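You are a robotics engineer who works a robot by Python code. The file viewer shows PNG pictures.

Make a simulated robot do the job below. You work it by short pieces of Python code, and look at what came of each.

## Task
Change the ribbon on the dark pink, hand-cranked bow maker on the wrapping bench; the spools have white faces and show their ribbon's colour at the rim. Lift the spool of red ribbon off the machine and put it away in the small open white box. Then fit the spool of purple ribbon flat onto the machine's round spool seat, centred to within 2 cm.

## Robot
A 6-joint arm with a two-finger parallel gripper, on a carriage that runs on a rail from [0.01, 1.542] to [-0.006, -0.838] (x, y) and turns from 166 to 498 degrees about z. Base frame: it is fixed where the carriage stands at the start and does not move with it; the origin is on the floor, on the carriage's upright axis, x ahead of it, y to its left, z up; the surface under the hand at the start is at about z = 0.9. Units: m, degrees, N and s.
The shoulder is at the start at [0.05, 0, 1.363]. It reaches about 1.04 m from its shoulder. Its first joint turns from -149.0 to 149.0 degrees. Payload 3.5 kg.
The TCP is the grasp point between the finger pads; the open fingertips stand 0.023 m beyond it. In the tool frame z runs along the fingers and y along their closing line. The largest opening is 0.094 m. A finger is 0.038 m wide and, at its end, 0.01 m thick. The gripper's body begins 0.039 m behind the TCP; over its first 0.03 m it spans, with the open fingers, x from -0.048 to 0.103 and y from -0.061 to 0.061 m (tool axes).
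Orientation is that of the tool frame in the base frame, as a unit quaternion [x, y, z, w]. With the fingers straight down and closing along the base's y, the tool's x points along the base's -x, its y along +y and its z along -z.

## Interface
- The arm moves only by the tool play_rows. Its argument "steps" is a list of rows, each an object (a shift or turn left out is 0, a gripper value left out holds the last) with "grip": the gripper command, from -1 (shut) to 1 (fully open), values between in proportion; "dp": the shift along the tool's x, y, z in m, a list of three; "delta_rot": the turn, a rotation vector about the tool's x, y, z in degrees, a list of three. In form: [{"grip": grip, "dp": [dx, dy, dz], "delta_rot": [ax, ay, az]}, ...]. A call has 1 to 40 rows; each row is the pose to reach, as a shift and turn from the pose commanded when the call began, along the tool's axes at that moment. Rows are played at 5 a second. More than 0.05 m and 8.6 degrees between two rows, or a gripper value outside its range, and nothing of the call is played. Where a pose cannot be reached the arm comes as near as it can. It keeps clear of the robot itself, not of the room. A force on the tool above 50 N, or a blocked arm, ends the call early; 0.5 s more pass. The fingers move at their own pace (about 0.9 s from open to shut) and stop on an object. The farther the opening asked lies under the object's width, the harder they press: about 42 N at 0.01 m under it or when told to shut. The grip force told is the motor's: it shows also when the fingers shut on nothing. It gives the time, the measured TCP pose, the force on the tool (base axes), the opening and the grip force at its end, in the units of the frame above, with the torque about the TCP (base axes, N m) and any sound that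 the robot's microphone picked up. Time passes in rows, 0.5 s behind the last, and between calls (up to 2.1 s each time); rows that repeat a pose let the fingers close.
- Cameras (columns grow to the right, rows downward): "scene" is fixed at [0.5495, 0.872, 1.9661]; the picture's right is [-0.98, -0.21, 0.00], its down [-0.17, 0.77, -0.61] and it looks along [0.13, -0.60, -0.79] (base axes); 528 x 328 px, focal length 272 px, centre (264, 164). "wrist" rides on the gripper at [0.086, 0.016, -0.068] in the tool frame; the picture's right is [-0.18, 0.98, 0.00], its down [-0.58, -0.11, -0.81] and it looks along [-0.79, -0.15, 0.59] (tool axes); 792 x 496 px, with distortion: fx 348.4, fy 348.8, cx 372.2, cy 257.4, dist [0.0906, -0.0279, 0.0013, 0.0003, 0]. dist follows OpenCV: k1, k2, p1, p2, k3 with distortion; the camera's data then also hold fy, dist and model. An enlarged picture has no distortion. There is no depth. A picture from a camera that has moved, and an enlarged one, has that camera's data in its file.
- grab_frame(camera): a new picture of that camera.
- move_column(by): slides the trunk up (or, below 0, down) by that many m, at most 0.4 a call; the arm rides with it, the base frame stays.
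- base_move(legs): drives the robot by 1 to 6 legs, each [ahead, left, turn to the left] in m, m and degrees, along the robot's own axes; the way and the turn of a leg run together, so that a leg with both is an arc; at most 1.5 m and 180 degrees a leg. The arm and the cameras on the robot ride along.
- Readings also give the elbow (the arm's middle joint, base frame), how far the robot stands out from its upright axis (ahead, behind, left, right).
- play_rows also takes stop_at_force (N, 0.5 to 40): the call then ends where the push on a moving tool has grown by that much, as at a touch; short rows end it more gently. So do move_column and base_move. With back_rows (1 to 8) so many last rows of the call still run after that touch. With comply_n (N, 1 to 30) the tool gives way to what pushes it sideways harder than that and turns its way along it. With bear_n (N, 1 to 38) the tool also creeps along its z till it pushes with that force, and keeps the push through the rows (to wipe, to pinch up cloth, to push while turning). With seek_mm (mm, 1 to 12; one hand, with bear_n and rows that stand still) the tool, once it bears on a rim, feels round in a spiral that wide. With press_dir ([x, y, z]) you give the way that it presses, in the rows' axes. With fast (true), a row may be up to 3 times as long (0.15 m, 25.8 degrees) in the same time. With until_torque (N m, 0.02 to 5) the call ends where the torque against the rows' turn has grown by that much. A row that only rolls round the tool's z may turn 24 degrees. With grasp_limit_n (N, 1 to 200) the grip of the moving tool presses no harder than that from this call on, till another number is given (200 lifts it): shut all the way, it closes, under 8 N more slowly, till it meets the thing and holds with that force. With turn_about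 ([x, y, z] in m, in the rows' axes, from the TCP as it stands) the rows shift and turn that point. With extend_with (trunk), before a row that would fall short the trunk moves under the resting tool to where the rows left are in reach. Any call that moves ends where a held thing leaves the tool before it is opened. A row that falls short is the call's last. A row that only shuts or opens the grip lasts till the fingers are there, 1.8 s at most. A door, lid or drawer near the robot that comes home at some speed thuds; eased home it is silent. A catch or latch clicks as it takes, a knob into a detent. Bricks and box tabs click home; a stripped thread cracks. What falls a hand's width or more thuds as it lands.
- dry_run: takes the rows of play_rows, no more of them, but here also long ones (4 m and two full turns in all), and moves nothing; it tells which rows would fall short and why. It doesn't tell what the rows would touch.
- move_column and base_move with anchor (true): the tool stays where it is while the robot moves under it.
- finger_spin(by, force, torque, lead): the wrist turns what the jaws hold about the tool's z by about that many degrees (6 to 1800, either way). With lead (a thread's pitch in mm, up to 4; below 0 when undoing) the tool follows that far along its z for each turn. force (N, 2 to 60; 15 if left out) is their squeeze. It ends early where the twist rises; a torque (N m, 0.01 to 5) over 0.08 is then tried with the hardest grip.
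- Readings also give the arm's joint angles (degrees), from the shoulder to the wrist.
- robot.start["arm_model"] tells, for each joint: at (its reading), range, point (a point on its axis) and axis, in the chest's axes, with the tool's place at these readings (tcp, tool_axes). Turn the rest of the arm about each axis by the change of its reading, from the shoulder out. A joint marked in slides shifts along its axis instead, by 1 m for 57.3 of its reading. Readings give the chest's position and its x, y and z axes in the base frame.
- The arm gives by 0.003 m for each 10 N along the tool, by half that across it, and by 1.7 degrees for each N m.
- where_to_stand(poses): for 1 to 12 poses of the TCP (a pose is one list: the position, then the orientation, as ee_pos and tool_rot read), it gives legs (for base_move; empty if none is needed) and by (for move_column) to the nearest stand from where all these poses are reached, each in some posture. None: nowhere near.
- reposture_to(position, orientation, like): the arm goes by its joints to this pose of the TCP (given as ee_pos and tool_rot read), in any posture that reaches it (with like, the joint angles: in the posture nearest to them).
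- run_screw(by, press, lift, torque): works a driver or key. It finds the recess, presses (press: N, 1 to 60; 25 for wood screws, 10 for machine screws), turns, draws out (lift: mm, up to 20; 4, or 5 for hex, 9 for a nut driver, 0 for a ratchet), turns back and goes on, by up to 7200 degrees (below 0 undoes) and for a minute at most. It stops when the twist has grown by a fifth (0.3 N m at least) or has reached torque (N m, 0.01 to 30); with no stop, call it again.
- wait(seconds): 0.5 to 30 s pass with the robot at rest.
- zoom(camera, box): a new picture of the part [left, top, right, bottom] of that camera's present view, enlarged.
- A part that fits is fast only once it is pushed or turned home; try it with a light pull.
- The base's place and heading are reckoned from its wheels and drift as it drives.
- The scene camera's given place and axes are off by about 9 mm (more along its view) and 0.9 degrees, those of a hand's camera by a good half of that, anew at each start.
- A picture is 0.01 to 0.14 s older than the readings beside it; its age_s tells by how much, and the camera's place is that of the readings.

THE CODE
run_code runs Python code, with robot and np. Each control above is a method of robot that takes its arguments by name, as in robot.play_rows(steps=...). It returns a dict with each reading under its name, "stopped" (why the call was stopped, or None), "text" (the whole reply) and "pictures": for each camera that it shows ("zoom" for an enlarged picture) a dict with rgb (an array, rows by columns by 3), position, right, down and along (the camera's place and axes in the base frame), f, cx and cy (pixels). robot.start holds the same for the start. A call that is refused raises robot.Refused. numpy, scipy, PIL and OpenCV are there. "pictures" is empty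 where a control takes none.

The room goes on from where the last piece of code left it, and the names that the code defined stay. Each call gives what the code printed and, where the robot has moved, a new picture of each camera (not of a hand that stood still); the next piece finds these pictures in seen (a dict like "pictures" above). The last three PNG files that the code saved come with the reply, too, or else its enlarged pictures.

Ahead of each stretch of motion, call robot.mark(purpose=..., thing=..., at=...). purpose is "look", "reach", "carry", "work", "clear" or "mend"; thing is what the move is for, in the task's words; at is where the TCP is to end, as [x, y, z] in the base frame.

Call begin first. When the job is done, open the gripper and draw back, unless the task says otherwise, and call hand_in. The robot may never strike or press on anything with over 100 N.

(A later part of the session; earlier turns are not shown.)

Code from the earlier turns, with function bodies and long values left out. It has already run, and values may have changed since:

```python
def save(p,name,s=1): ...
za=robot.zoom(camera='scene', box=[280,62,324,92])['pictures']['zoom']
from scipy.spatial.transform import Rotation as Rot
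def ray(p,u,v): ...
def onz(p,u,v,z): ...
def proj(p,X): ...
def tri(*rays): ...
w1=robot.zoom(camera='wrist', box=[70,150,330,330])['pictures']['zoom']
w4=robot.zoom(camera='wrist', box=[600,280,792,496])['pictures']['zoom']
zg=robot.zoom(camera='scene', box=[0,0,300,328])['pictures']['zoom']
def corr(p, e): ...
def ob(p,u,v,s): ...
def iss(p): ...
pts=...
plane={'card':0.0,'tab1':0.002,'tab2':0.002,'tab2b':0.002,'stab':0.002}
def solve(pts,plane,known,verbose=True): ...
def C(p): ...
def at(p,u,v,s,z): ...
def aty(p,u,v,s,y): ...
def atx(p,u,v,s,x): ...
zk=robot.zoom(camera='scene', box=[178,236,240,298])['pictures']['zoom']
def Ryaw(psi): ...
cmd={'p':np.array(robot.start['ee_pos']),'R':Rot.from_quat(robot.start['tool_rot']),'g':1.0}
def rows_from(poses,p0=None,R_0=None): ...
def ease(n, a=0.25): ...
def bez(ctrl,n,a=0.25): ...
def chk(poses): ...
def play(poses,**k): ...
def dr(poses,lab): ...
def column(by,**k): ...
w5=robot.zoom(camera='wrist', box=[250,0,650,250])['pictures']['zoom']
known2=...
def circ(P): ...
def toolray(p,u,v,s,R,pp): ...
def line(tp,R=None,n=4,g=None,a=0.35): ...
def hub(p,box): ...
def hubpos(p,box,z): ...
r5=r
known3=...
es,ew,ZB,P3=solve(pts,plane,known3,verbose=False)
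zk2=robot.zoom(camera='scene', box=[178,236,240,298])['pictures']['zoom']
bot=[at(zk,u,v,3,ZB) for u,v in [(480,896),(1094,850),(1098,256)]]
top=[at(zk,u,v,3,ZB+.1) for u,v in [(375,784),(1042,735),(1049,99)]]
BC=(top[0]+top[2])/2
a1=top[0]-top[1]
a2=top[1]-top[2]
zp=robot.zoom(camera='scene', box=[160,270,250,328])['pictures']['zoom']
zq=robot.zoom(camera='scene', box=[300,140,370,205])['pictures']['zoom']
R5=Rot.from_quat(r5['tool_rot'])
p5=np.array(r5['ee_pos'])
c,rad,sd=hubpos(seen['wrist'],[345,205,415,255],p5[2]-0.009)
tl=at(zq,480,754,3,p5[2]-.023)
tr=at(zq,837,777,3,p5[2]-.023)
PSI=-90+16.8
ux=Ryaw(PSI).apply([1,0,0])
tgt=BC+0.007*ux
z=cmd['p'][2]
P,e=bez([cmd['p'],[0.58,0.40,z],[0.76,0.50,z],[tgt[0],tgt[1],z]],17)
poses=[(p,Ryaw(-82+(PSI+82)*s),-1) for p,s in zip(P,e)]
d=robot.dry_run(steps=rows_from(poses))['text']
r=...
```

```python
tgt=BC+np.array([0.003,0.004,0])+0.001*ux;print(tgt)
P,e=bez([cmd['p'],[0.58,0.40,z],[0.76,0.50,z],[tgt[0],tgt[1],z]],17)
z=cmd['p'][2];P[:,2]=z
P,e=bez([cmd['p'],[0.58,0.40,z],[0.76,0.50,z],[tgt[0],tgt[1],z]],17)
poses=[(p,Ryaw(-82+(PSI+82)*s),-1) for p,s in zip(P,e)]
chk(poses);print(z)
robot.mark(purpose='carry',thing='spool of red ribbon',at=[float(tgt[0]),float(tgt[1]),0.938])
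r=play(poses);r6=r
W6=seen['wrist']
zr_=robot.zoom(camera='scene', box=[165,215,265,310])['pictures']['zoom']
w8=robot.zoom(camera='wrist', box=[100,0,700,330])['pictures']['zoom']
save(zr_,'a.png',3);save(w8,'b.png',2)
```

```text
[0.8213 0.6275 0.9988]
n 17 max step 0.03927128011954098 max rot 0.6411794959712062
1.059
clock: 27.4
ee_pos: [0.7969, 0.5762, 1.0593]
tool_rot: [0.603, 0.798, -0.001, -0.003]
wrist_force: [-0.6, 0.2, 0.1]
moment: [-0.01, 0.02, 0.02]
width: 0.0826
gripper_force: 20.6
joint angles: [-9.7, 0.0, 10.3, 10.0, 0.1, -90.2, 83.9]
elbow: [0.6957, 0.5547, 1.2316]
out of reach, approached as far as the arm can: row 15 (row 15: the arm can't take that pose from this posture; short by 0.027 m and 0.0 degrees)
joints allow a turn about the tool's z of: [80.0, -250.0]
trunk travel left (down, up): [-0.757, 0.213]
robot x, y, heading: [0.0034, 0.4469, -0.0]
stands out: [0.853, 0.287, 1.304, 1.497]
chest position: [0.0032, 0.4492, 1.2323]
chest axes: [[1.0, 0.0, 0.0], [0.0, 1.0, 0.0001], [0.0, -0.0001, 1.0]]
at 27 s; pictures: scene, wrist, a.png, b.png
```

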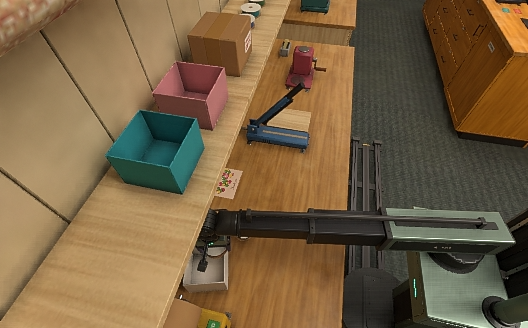

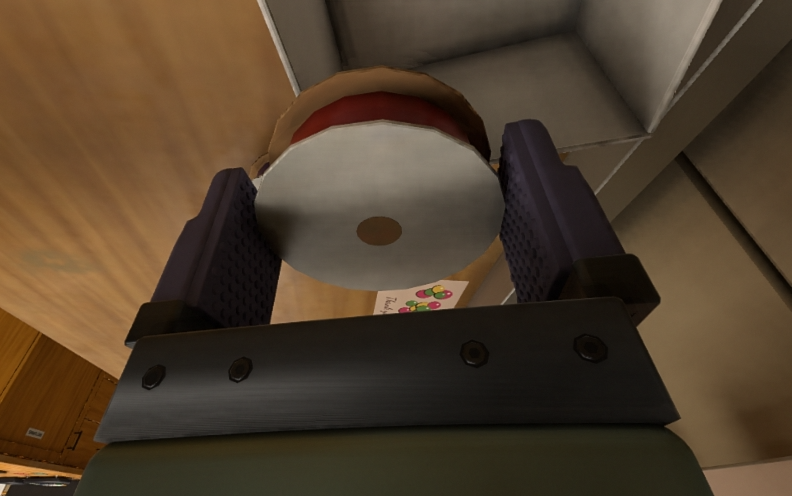

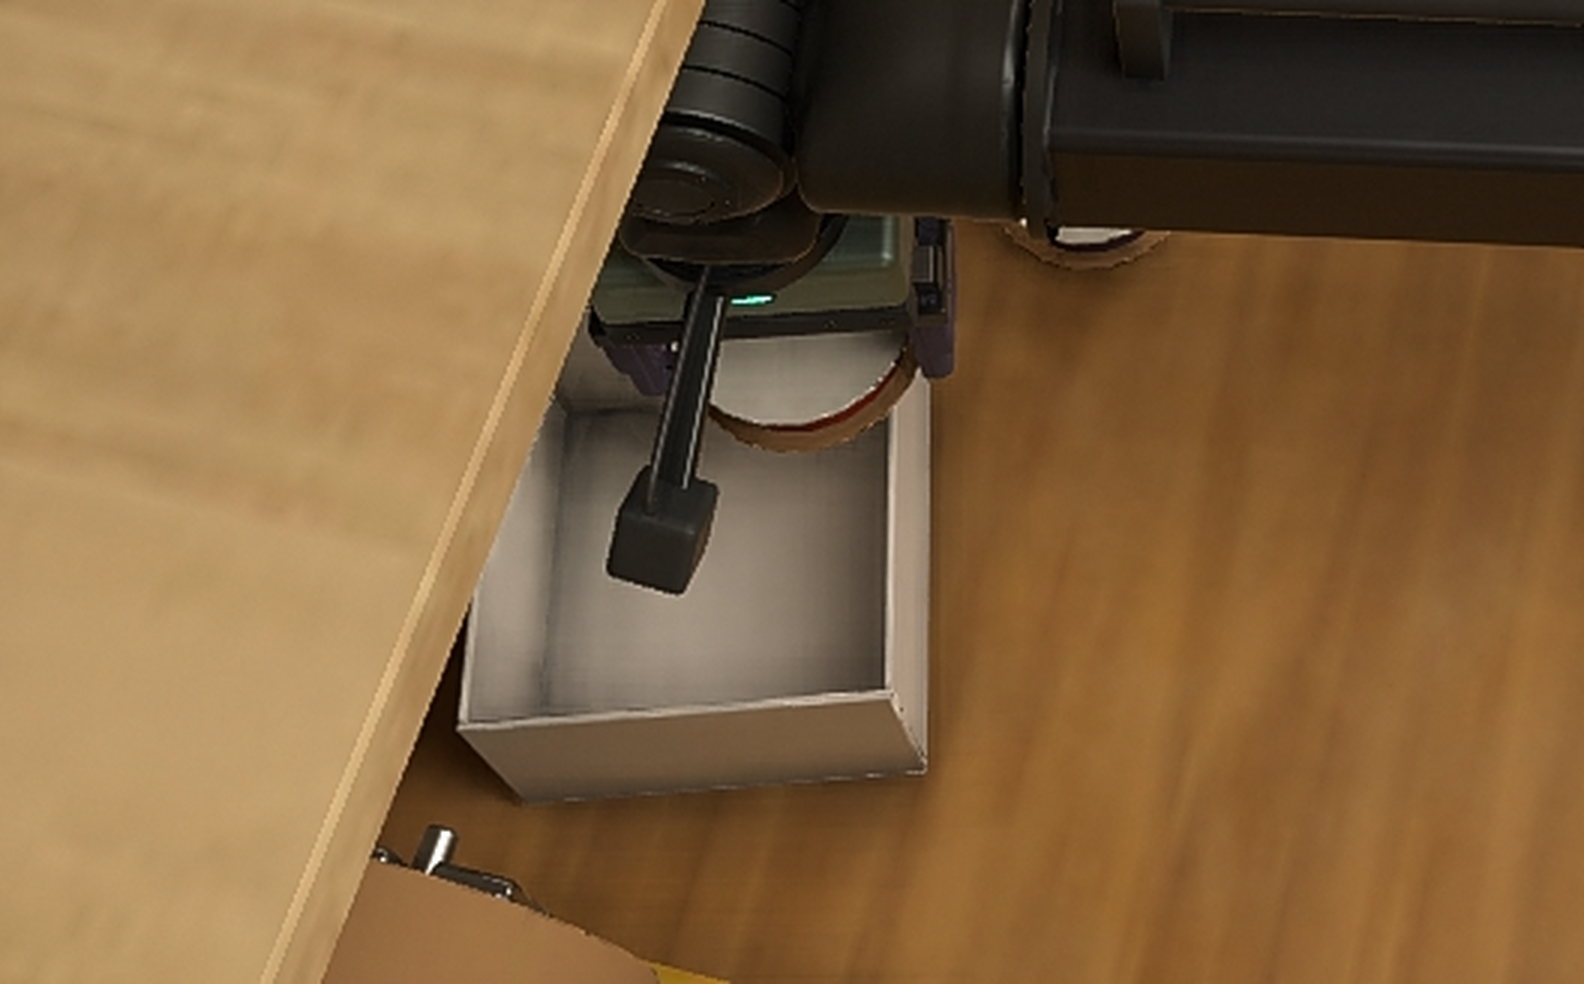

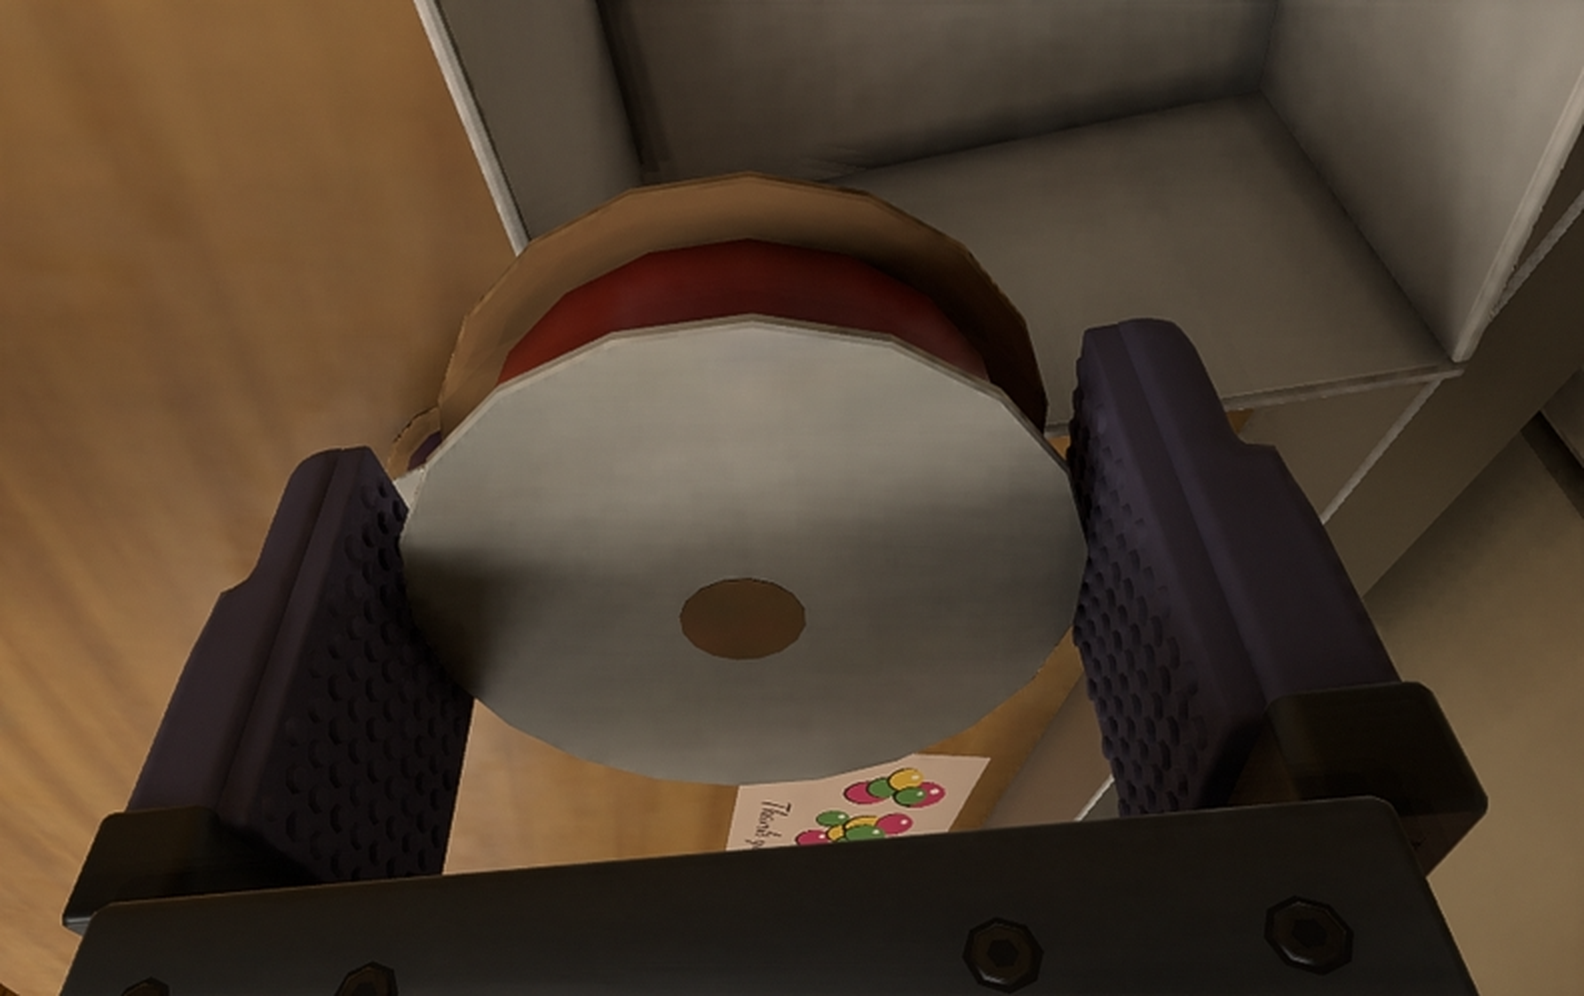

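```python
print(r6['stopped'])
R6=Rot.from_quat(r6['tool_rot']);p6=np.array(r6['ee_pos'])
cmd['p']=p6.copy();cmd['R']=R6
print('yaw',np.degrees(np.arctan2(*R6.apply([1,0,0])[[1,0]])),'z axis',R6.apply([0,0,1]))
for zt in (0.998,1.001):
    Lo=[at(w8,u,v,2,zt) for u,v in [(413,0),(514,252)]];Li=[at(w8,u,v,2,zt) for u,v in [(432,0),(528,240)]]
    Ri=[at(w8,u,v,2,zt) for u,v in [(1583,64),(1451,360)]];Fi=[at(w8,u,v,2,zt) for u,v in [(1225,398),(1451,362),(1047,427)]]
    uy=Ryaw(PSI).apply([0,1,0])
    f=lambda L:[np.round([(p-p6)@ux,(p-p6)@uy],4) for p in L]
    print(zt,'Lo',f(Lo),'Li',f(Li),'Ri',f(Ri),'Fi',f(Fi))
print('floor corner',f([at(w8,1260,91,2,0.903)]),f([at(w8,1260,91,2,0.9)]))
print('scene tgt',f([tgt]))
tl=at(zr_,652,393,3,p6[2]-.023);tr=at(zr_,936,377,3,p6[2]-.023)
print('tips in tool',R6.inv().apply(tl-p6),R6.inv().apply(tr-p6))
dr(line(tgt,R=Ryaw(PSI),n=4),'rest')
for d in ([.02,0],[0,.02],[0,.05],[.03,.05],[0,0.1]):
    dr(line(p6[:2]+d,n=4),str(d))
```

```text
None
yaw 105.84722476618892 z axis [-0.006  0.002 -1.   ]
0.998 Lo [array([ 0.0511, -0.0301]), array([ 0.0196, -0.0302])] Li [array([ 0.0506, -0.0279]), array([ 0.0208, -0.0276])] Ri [array([0.0155, 0.1066]), array([-0.0271,  0.1069])] Fi [array([-0.0275,  0.0738]), array([-0.0275,  0.1071]), array([-0.0277,  0.0459])]
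1.001 Lo [array([ 0.0519, -0.0291]), array([ 0.0211, -0.0292])] Li [array([ 0.0514, -0.027 ]), array([ 0.0223, -0.0266])] Ri [array([0.0171, 0.1045]), array([-0.0245,  0.1048])] Fi [array([-0.0249,  0.0725]), array([-0.0249,  0.105 ]), array([-0.0251,  0.0452])]
floor corner [array([-0.0272,  0.1073])] [array([-0.0287,  0.1086])]
scene tgt [array([0.042 , 0.0381])]
tips in tool [0.0167 0.0407 0.0228] [ 0.0166 -0.0529  0.0233]
rest -> every row is in reach
[0.02, 0] -> every row is in reach
[0, 0.02] -> every row is in reach
[0, 0.05] -> every row is in reach
[0.03, 0.05] -> every row is in reach
[0, 0.1] -> every row is in reach
at 27 s; pictures: scene, wrist
```

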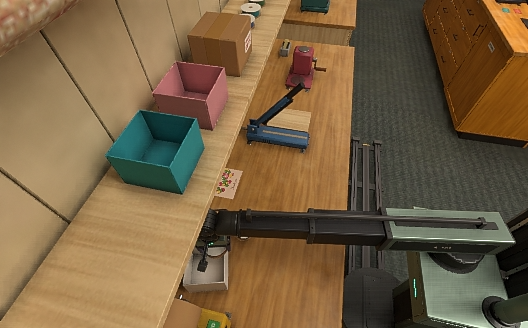

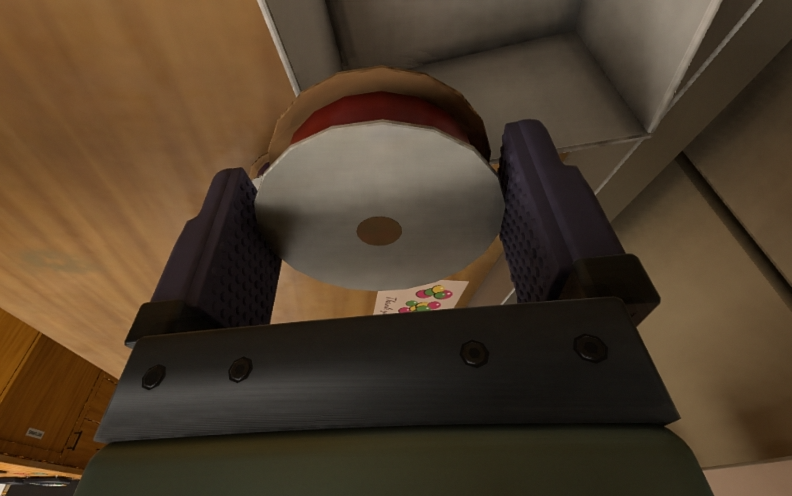

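```python
tgt=p6+0.042*ux+0.0405*uy;print(tgt)
cmd['R']=Ryaw(np.degrees(np.arctan2(*R6.apply([1,0,0])[[1,0]]))-180)
poses=line(tgt,R=Ryaw(PSI),n=4)
d=robot.dry_run(steps=rows_from(poses))['text'];print(d)
if 'every row' in d:
    r=play(poses);r7=r
    zs=robot.zoom(camera='scene', box=[165,225,265,320])['pictures']['zoom']
    w9=robot.zoom(camera='wrist', box=[100,0,700,330])['pictures']['zoom']
    save(zs,'a.png',3);save(w9,'b.png',2)
```

```text
[0.8235 0.6281 1.0593]
every row is in reach
clock: 28.6
ee_pos: [0.8217, 0.6299, 1.0591]
tool_rot: [0.597, 0.802, -0.003, -0.001]
wrist_force: [-0.1, -0.1, -0.8]
moment: [-0.01, 0.0, -0.02]
width: 0.0826
gripper_force: 20.6
joint angles: [-13.2, 0.0, 11.3, 11.1, 0.0, -90.3, 86.5]
elbow: [0.7234, 0.6062, 1.2332]
joints allow a turn about the tool's z of: [80.0, -250.0]
trunk travel left (down, up): [-0.757, 0.213]
robot x, y, heading: [0.0034, 0.4469, -0.0]
stands out: [0.878, 0.287, 1.304, 1.497]
chest position: [0.0032, 0.4493, 1.2323]
chest axes: [[1.0, 0.0, -0.0001], [0.0, 1.0, -0.0001], [0.0001, 0.0001, 1.0]]
at 29 s; pictures: scene, wrist, a.png, b.png
```

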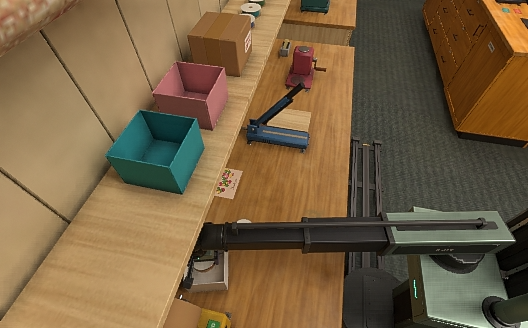

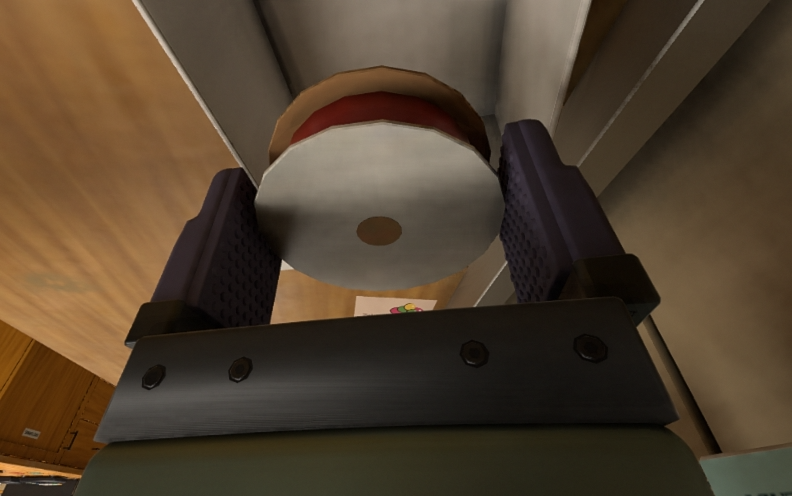

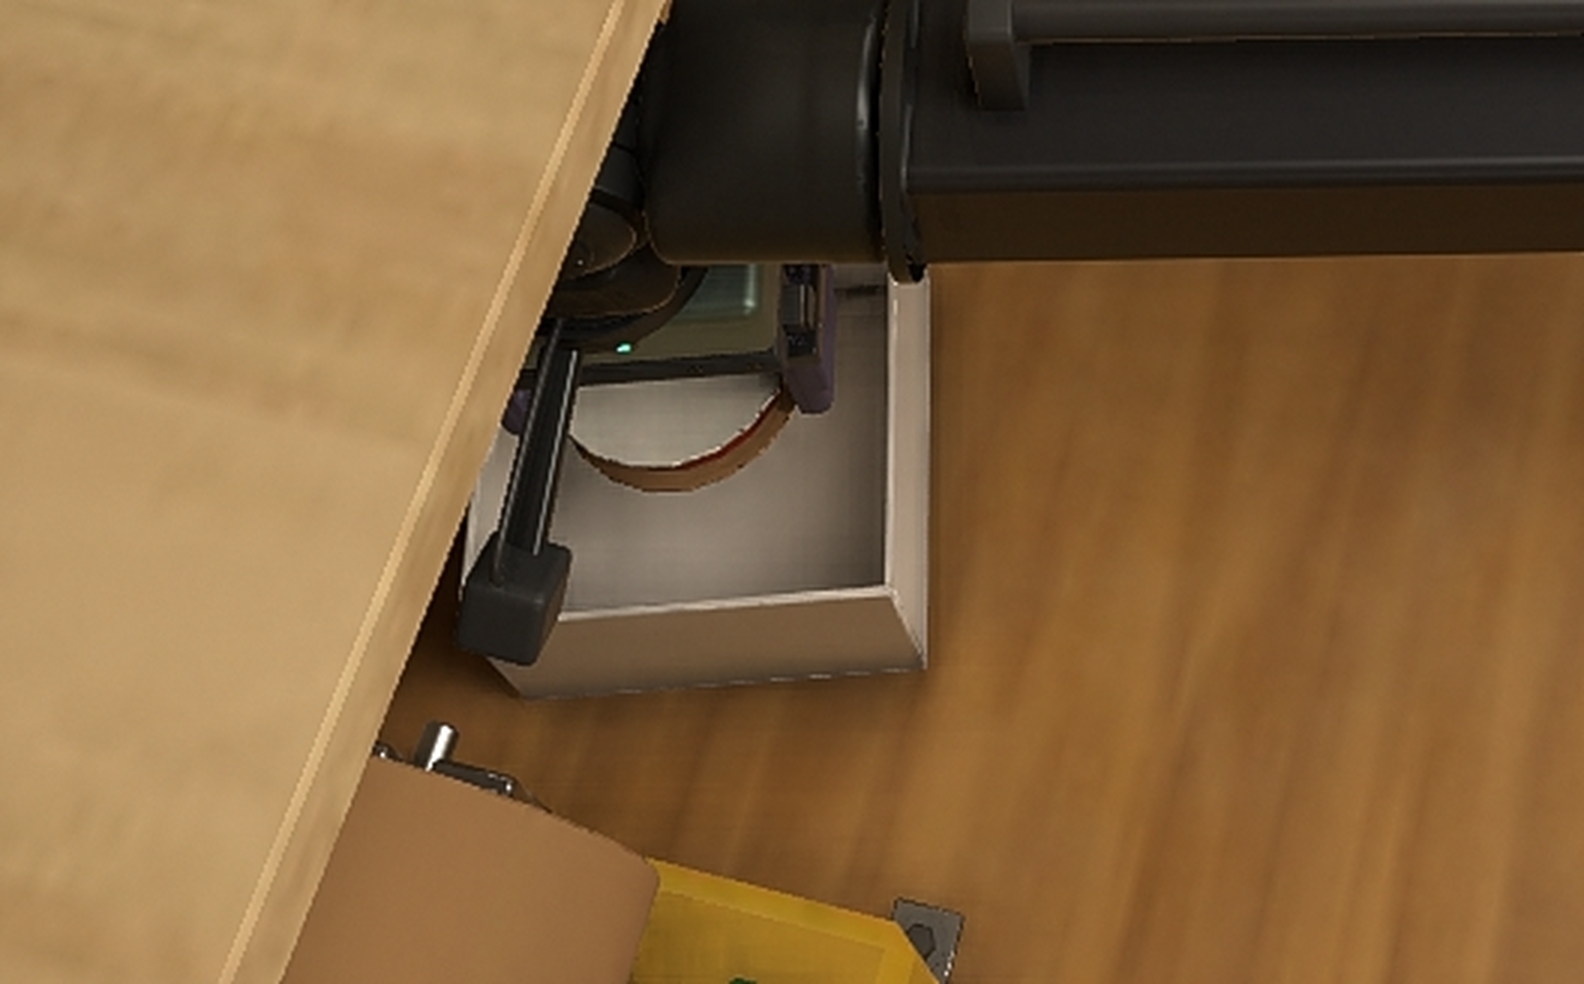

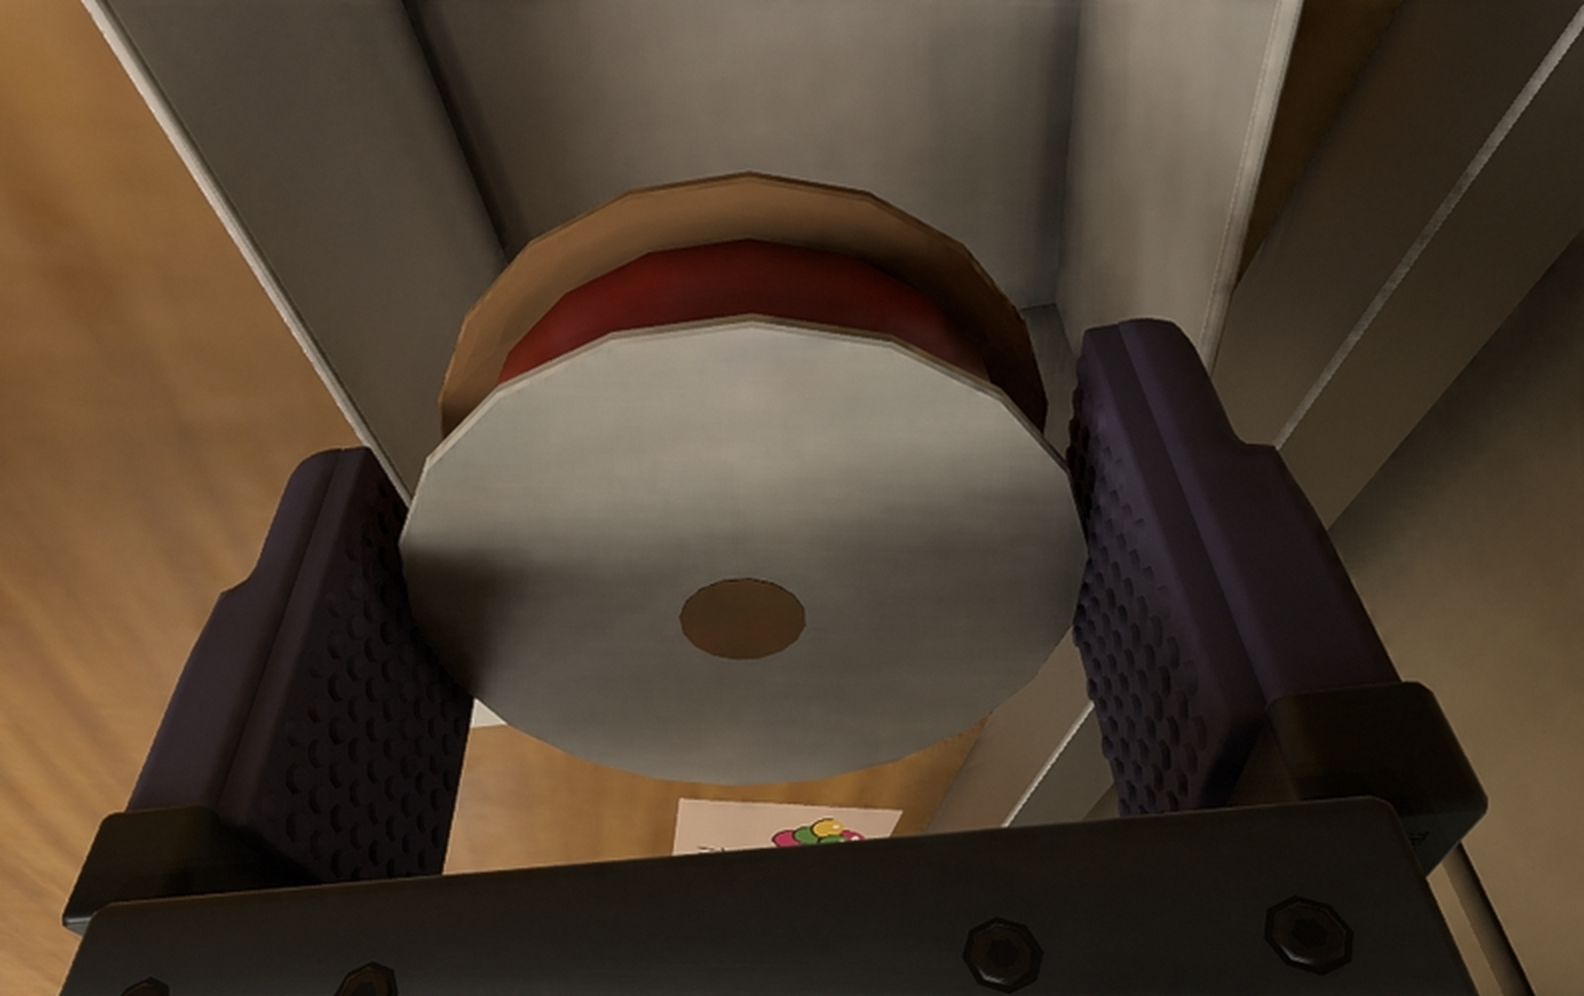

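```python
R7=Rot.from_quat(r7['tool_rot']);p7=np.array(r7['ee_pos'])
f=lambda L:[np.round([(p-p7)@ux,(p-p7)@uy],4) for p in L]
Li=f([at(w9,u,v,2,0.999) for u,v in [(100,0),(410,497)]]);Ri=f([at(w9,u,v,2,0.999) for u,v in [(1281,0),(1203,345)]])
print(Li,Ri,f([at(w9,474,727,2,0.999)]),f([at(w9,1057,305,2,0.903)]))
off=(Li[0][1]+Li[1][1]+Ri[0][1]+Ri[1][1])/4+0.002;print('off',off)
if abs(off)<0.0035:
    r=column(0.932-p7[2],stop_at_force=4);r8=r
```

```text
[array([ 0.0571, -0.0672]), array([-0.0224, -0.0665])] [array([0.0309, 0.0686]), array([-0.0158,  0.0689])] [array([-0.0958, -0.0851])] [array([-0.0708,  0.0692])]
off 0.002950000000000003
clock: 36.3
ee_pos: [0.8228, 0.6289, 0.9391]
tool_rot: [0.597, 0.802, -0.003, -0.001]
wrist_force: [-0.3, -0.6, 1.2]
moment: [-0.03, -0.06, 0.02]
width: 0.0826
gripper_force: 20.7
joint angles: [-13.2, 0.0, 11.3, 11.1, 0.0, -90.3, 86.5]
elbow: [0.7237, 0.6029, 1.1089]
trunk travel left (down, up): [-0.636, 0.334]
robot x, y, heading: [0.0034, 0.4468, -0.0]
stands out: [0.878, 0.287, 1.304, 1.497]
chest position: [0.0028, 0.4499, 1.1114]
chest axes: [[1.0, 0.0, 0.0001], [0.0, 1.0, 0.0], [-0.0001, 0.0, 1.0]]
stopped: the force on the tool changed by as much as was asked; the commanded pose is now the measured one
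at 36 s; pictures: scene, wrist
```

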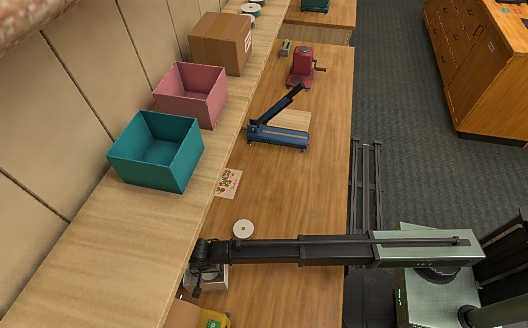

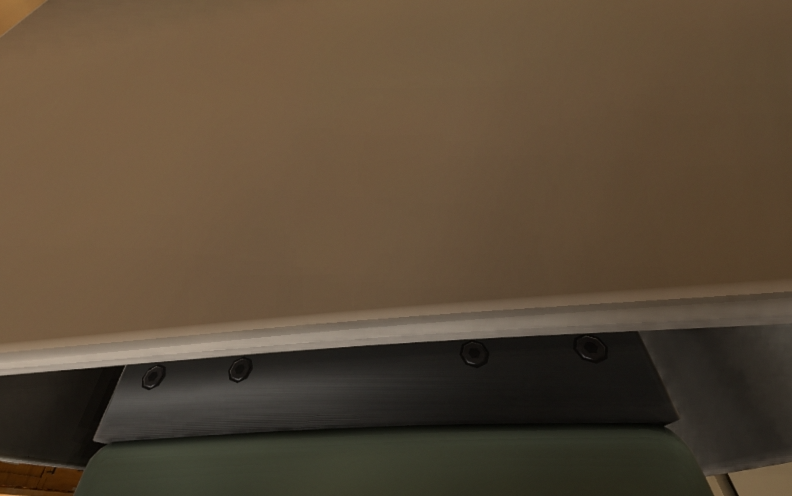

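```python
zb2=robot.zoom(camera='scene', box=[220,213,268,245])['pictures']['zoom']
cmd['p']=np.array(r8['ee_pos']);cmd['R']=Rot.from_quat(r8['tool_rot'])
robot.mark(purpose='clear',thing='spool of red ribbon',at=[0.823,0.629,1.045])
r=play([(cmd['p'],cmd['R'],0.94)])
if r['width']>0.088:
    r=column(1.045-r['ee_pos'][2]);r9=r
zs2=robot.zoom(camera='scene', box=[165,205,275,310])['pictures']['zoom']
save(zb2,'a.png',2);save(zs2,'b.png',3)
```

```text
clock: 37.9
ee_pos: [0.8213, 0.6308, 0.9384]
tool_rot: [0.597, 0.802, -0.003, -0.001]
wrist_force: [-0.8, -0.8, 0.4]
mean force: [0.15, 0.03, 0.34]
moment: [0.02, -0.02, 0.0]
width: 0.0913
gripper_force: 0.0
joint angles: [-13.3, 0.0, 11.3, 11.1, 0.0, -90.3, 86.5]
elbow: [0.7263, 0.6067, 1.1091]
joints allow a turn about the tool's z of: [80.0, -250.0]
trunk travel left (down, up): [-0.636, 0.334]
robot x, y, heading: [0.0034, 0.4469, -0.0]
stands out: [0.883, 0.287, 1.304, 1.497]
chest position: [0.0029, 0.45, 1.1115]
chest axes: [[1.0, 0.0, 0.0], [0.0, 1.0, 0.0], [0.0, 0.0, 1.0]]
clock: 39.6
ee_pos: [0.8212, 0.6294, 1.0452]
tool_rot: [0.597, 0.802, -0.003, -0.001]
wrist_force: [-0.3, 0.6, 0.0]
moment: [0.01, 0.03, -0.01]
width: 0.0913
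gripper_force: 0.0
joint angles: [-13.2, 0.0, 11.3, 11.1, 0.0, -90.3, 86.5]
elbow: [0.7263, 0.606, 1.2163]
trunk travel left (down, up): [-0.742, 0.228]
robot x, y, heading: [0.0034, 0.4469, -0.0]
stands out: [0.883, 0.287, 1.304, 1.497]
chest position: [0.003, 0.4474, 1.2166]
chest axes: [[1.0, 0.0, -0.0001], [0.0, 1.0, 0.0], [0.0001, 0.0, 1.0]]
at 40 s; pictures: scene, wrist, a.png, b.png
```

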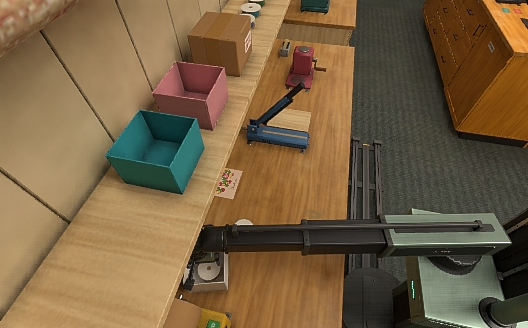

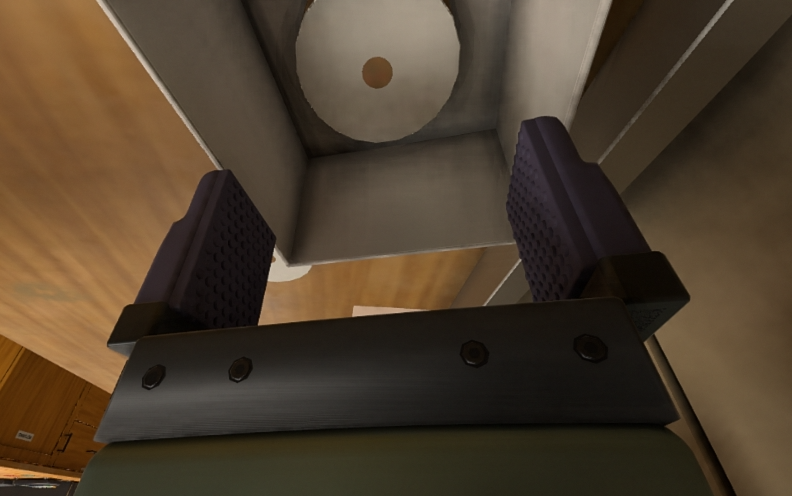

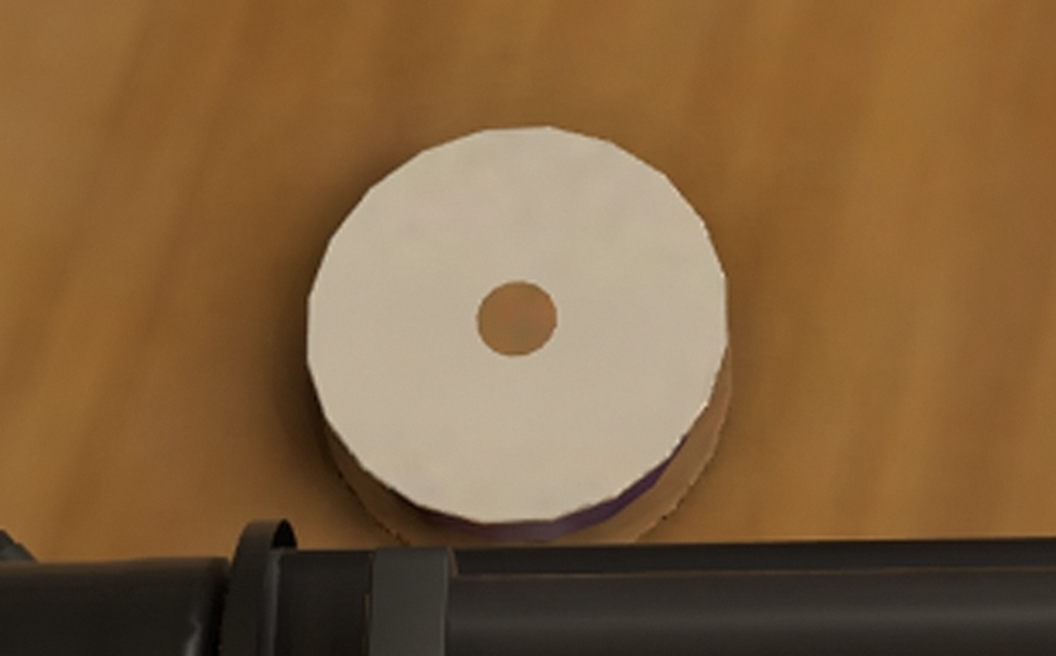

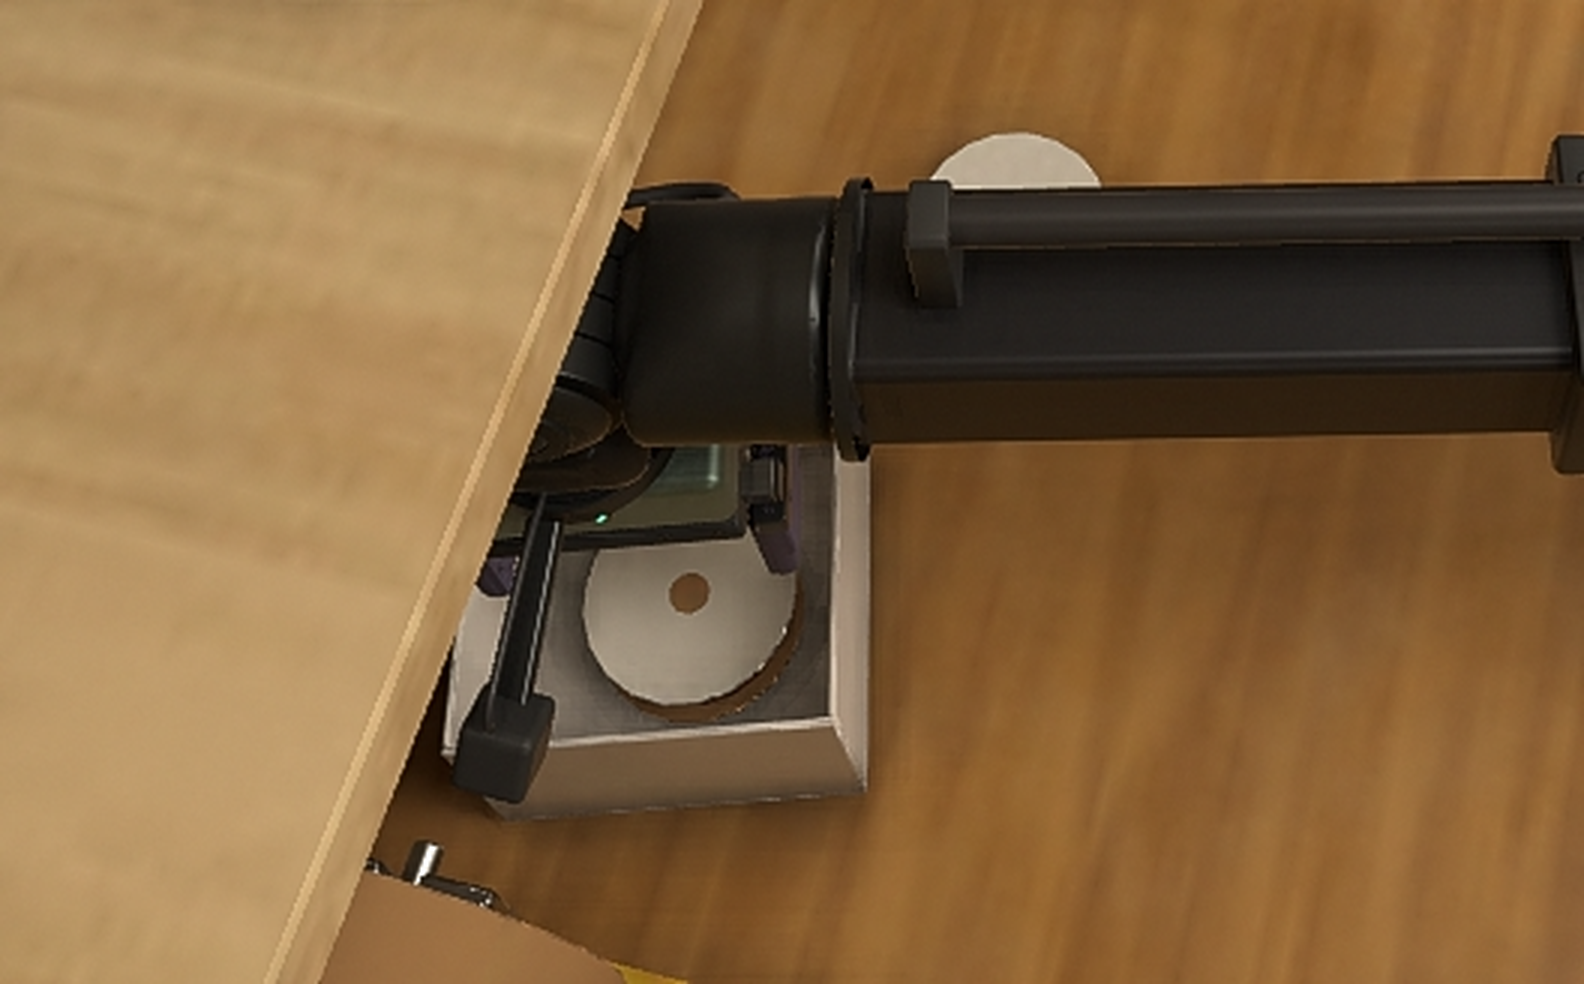

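```python
pp=at(zb2,517,319,2,0.9265)+0.006*uy+0.0015*ux;print(pp)
tg=pp+0.004*ux
cmd['p']=np.array([0.8218,0.6297,r9['ee_pos'][2]]);cmd['R']=Ryaw(np.degrees(np.arctan2(*Rot.from_quat(r9['tool_rot']).apply([1,0,0])[[1,0]]))-180)
poses=line(tg,R=Ryaw(PSI),n=8,g=1.0,a=0.3);chk(poses)
d=robot.dry_run(steps=rows_from(poses))['text'];print(d)
robot.mark(purpose='reach',thing='spool of purple ribbon',at=[float(tg[0]),float(tg[1]),0.934])
if 'every row' in d:
    r=play(poses);r10=r
```

```text
[0.7392 0.4435 0.9265]
n 8 max step 0.032649612985672746 max rot 0.02063628188256242
every row is in reach
clock: 41.7
ee_pos: [0.7379, 0.4461, 1.0451]
tool_rot: [0.597, 0.802, -0.001, -0.001]
wrist_force: [-1.2, -0.2, -0.5]
moment: [0.03, 0.01, 0.02]
width: 0.0944
gripper_force: 0.2
joint angles: [0.1, 0.0, 8.3, 8.1, 0.0, -90.3, 73.1]
elbow: [0.6409, 0.4481, 1.2164]
joints allow a turn about the tool's z of: [100.0, -240.0]
trunk travel left (down, up): [-0.742, 0.228]
robot x, y, heading: [0.0034, 0.4469, -0.0]
stands out: [0.8, 0.287, 1.304, 1.497]
chest position: [0.0029, 0.4474, 1.2166]
chest axes: [[1.0, 0.0, 0.0], [0.0, 1.0, -0.0001], [0.0, 0.0001, 1.0]]
at 42 s; pictures: scene, wrist
```

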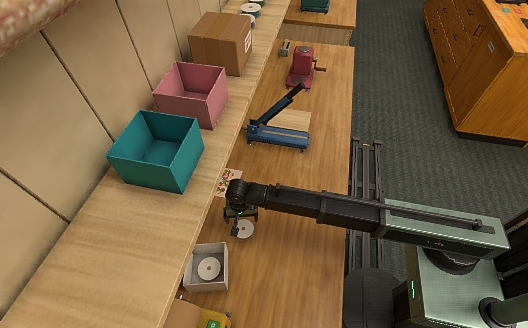

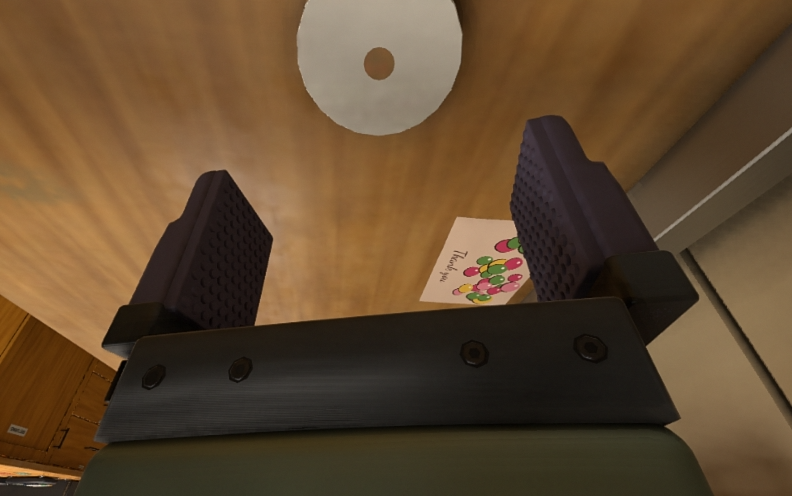

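```python
def spool_in_tool(r,pic,ztop):
    R=Rot.from_quat(r['tool_rot']);p=np.array(r['ee_pos'])
    u,v=proj(C(pic),p+R.apply([-0.004,-0.002,p[2]-ztop]));u=int(u);v=int(v)
    c,rad,sd=hubpos(pic,[u-38,max(0,v-32),u+38,v+32],ztop)
    return R.inv().apply(np.r_[c,ztop]-p),rad,sd
o,rad,sd=spool_in_tool(r10,seen['wrist'],0.9265);print(o,rad,sd)
ok=abs(o[1]+0.002)<0.003 and abs(o[0]+0.004)<0.006 and abs(rad-0.0078)<0.001
if ok:
    r=column(0.966-r10['ee_pos'][2])
    pic=robot.grab_frame(camera='wrist')['pictures']['wrist']
    o,rad,sd=spool_in_tool(r,pic,0.9265);print(o,rad,sd)
    ok=abs(o[1]+0.002)<0.003 and abs(o[0]+0.004)<0.006 and abs(rad-0.0078)<0.001
if ok:
    r=column(0.933-r['ee_pos'][2],stop_at_force=6)
    if r['stopped'] is None:
        r=play([(cmd['p'],cmd['R'],-1)],grasp_limit_n=20)
r11=r
```

```text
[-0.0011 -0.0009  0.1186] 0.007613169006669252 0.00013607490591906651
clock: 43.1
ee_pos: [0.7377, 0.4476, 0.9663]
tool_rot: [0.597, 0.802, -0.003, -0.001]
wrist_force: [-0.3, -0.1, 0.6]
moment: [0.04, 0.0, -0.03]
width: 0.0944
gripper_force: 0.0
joint angles: [0.1, 0.0, 8.3, 8.1, -0.1, -90.3, 73.2]
elbow: [0.6393, 0.4511, 1.1378]
trunk travel left (down, up): [-0.663, 0.307]
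robot x, y, heading: [0.0034, 0.4468, -0.0]
stands out: [0.8, 0.287, 1.304, 1.497]
chest position: [0.0021, 0.4486, 1.1378]
chest axes: [[1.0, 0.0, 0.0], [0.0, 1.0, 0.0], [0.0, 0.0, 1.0]]
[-0.0048  0.0001  0.0398] 0.007791935921735671 0.00012616321932628976
clock: 45.7
ee_pos: [0.7376, 0.4472, 0.9332]
tool_rot: [0.597, 0.802, -0.003, -0.001]
wrist_force: [-0.6, 0.3, -0.6]
moment: [0.01, 0.0, 0.01]
width: 0.0944
gripper_force: 0.0
joint angles: [0.1, 0.0, 8.3, 8.1, -0.1, -90.3, 73.1]
elbow: [0.6387, 0.4462, 1.1082]
trunk travel left (down, up): [-0.63, 0.34]
robot x, y, heading: [0.0034, 0.4468, -0.0]
stands out: [0.8, 0.287, 1.304, 1.497]
chest position: [0.0035, 0.4498, 1.1063]
chest axes: [[1.0, 0.0, 0.0], [0.0, 1.0, 0.0], [0.0, 0.0, 1.0]]
clock: 47.0
ee_pos: [0.7375, 0.4472, 0.9332]
tool_rot: [0.597, 0.802, -0.002, 0.0]
wrist_force: [-0.1, 0.8, -0.6]
mean force: [0.06, 0.06, -0.04]
moment: [-0.01, -0.02, 0.01]
width: 0.0822
gripper_force: 20.4
joint angles: [0.1, 0.0, 8.3, 8.1, 0.0, -90.2, 73.1]
elbow: [0.6384, 0.4468, 1.1083]
joints allow a turn about the tool's z of: [100.0, -240.0]
trunk travel left (down, up): [-0.63, 0.34]
robot x, y, heading: [0.0034, 0.4469, -0.0]
stands out: [0.794, 0.287, 1.304, 1.497]
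chest position: [0.0035, 0.4499, 1.1063]
chest axes: [[1.0, 0.0, 0.0], [0.0, 1.0, 0.0], [0.0, 0.0, 1.0]]
at 47 s; pictures: scene, wrist
```

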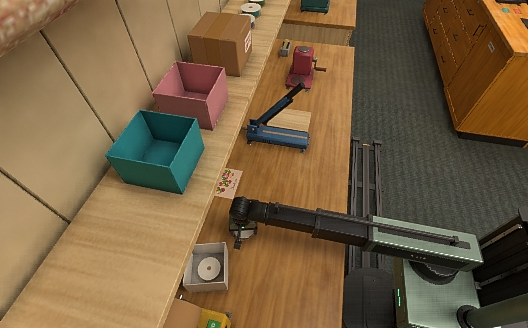

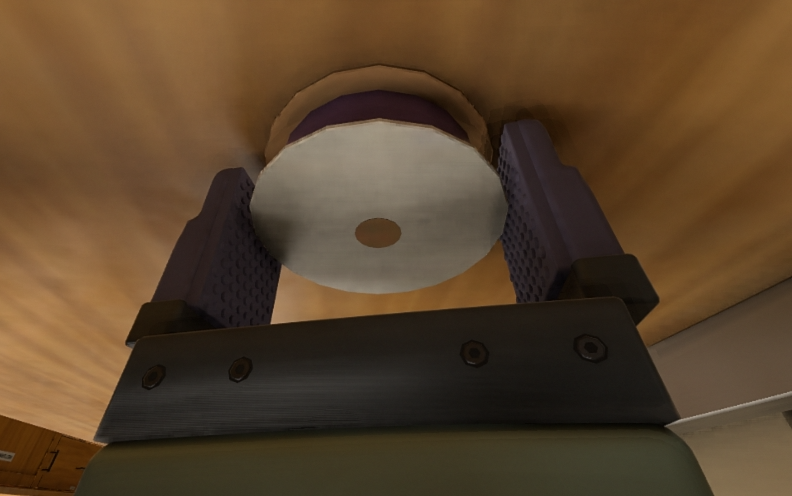

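```python
print(spool_in_tool(r11,seen['wrist'],0.9262))
robot.mark(purpose='carry',thing='spool of purple ribbon',at=[0.6635,-0.591,0.958])
r=column(0.085)
cmd['p']=np.array([0.7376,0.4472,r['ee_pos'][2]]);z=cmd['p'][2]
P,e=bez([cmd['p'],[0.58,0.38,z],[0.46,0.33,z],[0.44,0.25,z]],12)
poses=[(p,Ryaw(PSI+(-84-PSI)*s),-1) for p,s in zip(P,e)];chk(poses)
d=robot.dry_run(steps=rows_from(poses))['text'];print(d)
if 'every row' in d and r['width']>0.075:
    r=play(poses)
    if abs(r['ee_pos'][0]-0.44)<0.015 and r['width']>0.075:
        r=robot.base_move(legs=[[0,-0.49,0]]);print(r['text'])
r12=r
```

```text
(array([-0.0042, -0.0022,  0.007 ]), np.float64(0.007791974351941519), np.float64(0.00012256117975232455))
clock: 48.5
ee_pos: [0.7387, 0.4469, 1.018]
tool_rot: [0.597, 0.802, -0.003, -0.001]
wrist_force: [0.0, -0.4, -0.2]
moment: [0.02, -0.01, 0.03]
width: 0.0821
gripper_force: 20.2
joint angles: [0.1, 0.0, 8.3, 8.1, 0.0, -90.3, 73.1]
elbow: [0.6402, 0.4475, 1.1917]
trunk travel left (down, up): [-0.715, 0.255]
robot x, y, heading: [0.0034, 0.4469, -0.0]
stands out: [0.794, 0.287, 1.304, 1.497]
chest position: [0.0032, 0.4488, 1.1918]
chest axes: [[1.0, 0.0, -0.0001], [0.0, 1.0, 0.0], [0.0001, 0.0, 1.0]]
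n 12 max step 0.03776128250586548 max rot 1.1111111111111291
every row is in reach
clock: 51.5
ee_pos: [0.4405, 0.2499, 1.0193]
tool_rot: [0.668, 0.744, 0.0, -0.001]
wrist_force: [-0.5, 0.0, -0.3]
moment: [-0.02, -0.01, -0.02]
width: 0.0821
gripper_force: 20.4
joint angles: [27.2, 0.0, 1.2, 0.9, 0.0, -90.2, 56.6]
elbow: [0.3533, 0.2953, 1.1905]
joints allow a turn about the tool's z of: [110.0, -220.0]
trunk travel left (down, up): [-0.715, 0.255]
robot x, y, heading: [0.0034, 0.4469, -0.0]
stands out: [0.495, 0.287, 1.304, 1.497]
chest position: [0.0031, 0.4487, 1.1918]
chest axes: [[1.0, 0.0, 0.0], [0.0, 1.0, 0.0], [0.0, 0.0, 1.0]]
clock: 54.4
ee_pos: [0.4352, -0.2381, 1.0194]
tool_rot: [0.67, 0.742, 0.0, -0.002]
wrist_force: [-0.7, 0.1, -0.8]
moment: [-0.01, 0.0, -0.05]
width: 0.0821
gripper_force: 20.4
joint angles: [27.2, 0.0, 1.2, 0.9, 0.0, -90.2, 56.6]
elbow: [0.3481, -0.1891, 1.1913]
trunk travel left (down, up): [-0.716, 0.254]
robot x, y, heading: [0.0018, -0.0388, -0.3]
stands out: [0.495, 0.287, 1.787, 1.013]
chest position: [-0.0008, -0.0344, 1.1907]
chest axes: [[1.0, -0.0061, 0.0], [0.0061, 1.0, -0.0001], [0.0, 0.0001, 1.0]]
at 54 s; pictures: scene, wrist
```

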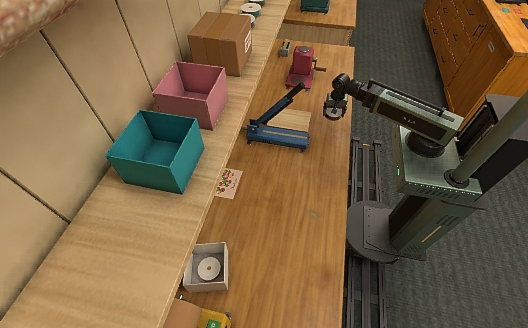

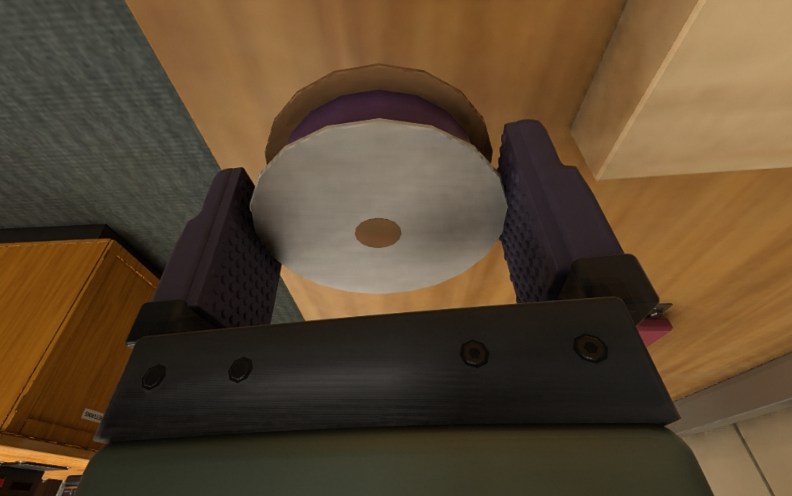

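```python
W12=seen['wrist']
print('block now',onz(C(W12),598,178,P3['block'][2]),'before',P3['block'])
print('bolt2 now',onz(C(W12),657,309,P3['bolt2'][2]),P3['bolt2'])
za2=robot.zoom(camera='scene', box=[280,62,324,92])['pictures']['zoom']
zt=robot.zoom(camera='scene', box=[315,85,365,125])['pictures']['zoom']
save(za2,'a.png',2);save(zt,'b.png',2)
```

```text
block now [ 0.5479 -0.2871  0.9434] before [ 0.5469 -0.2912  0.9434]
bolt2 now [ 0.7074 -0.514   0.9064] [ 0.7135 -0.5317  0.9064]
at 54 s; pictures: a.png, b.png
```

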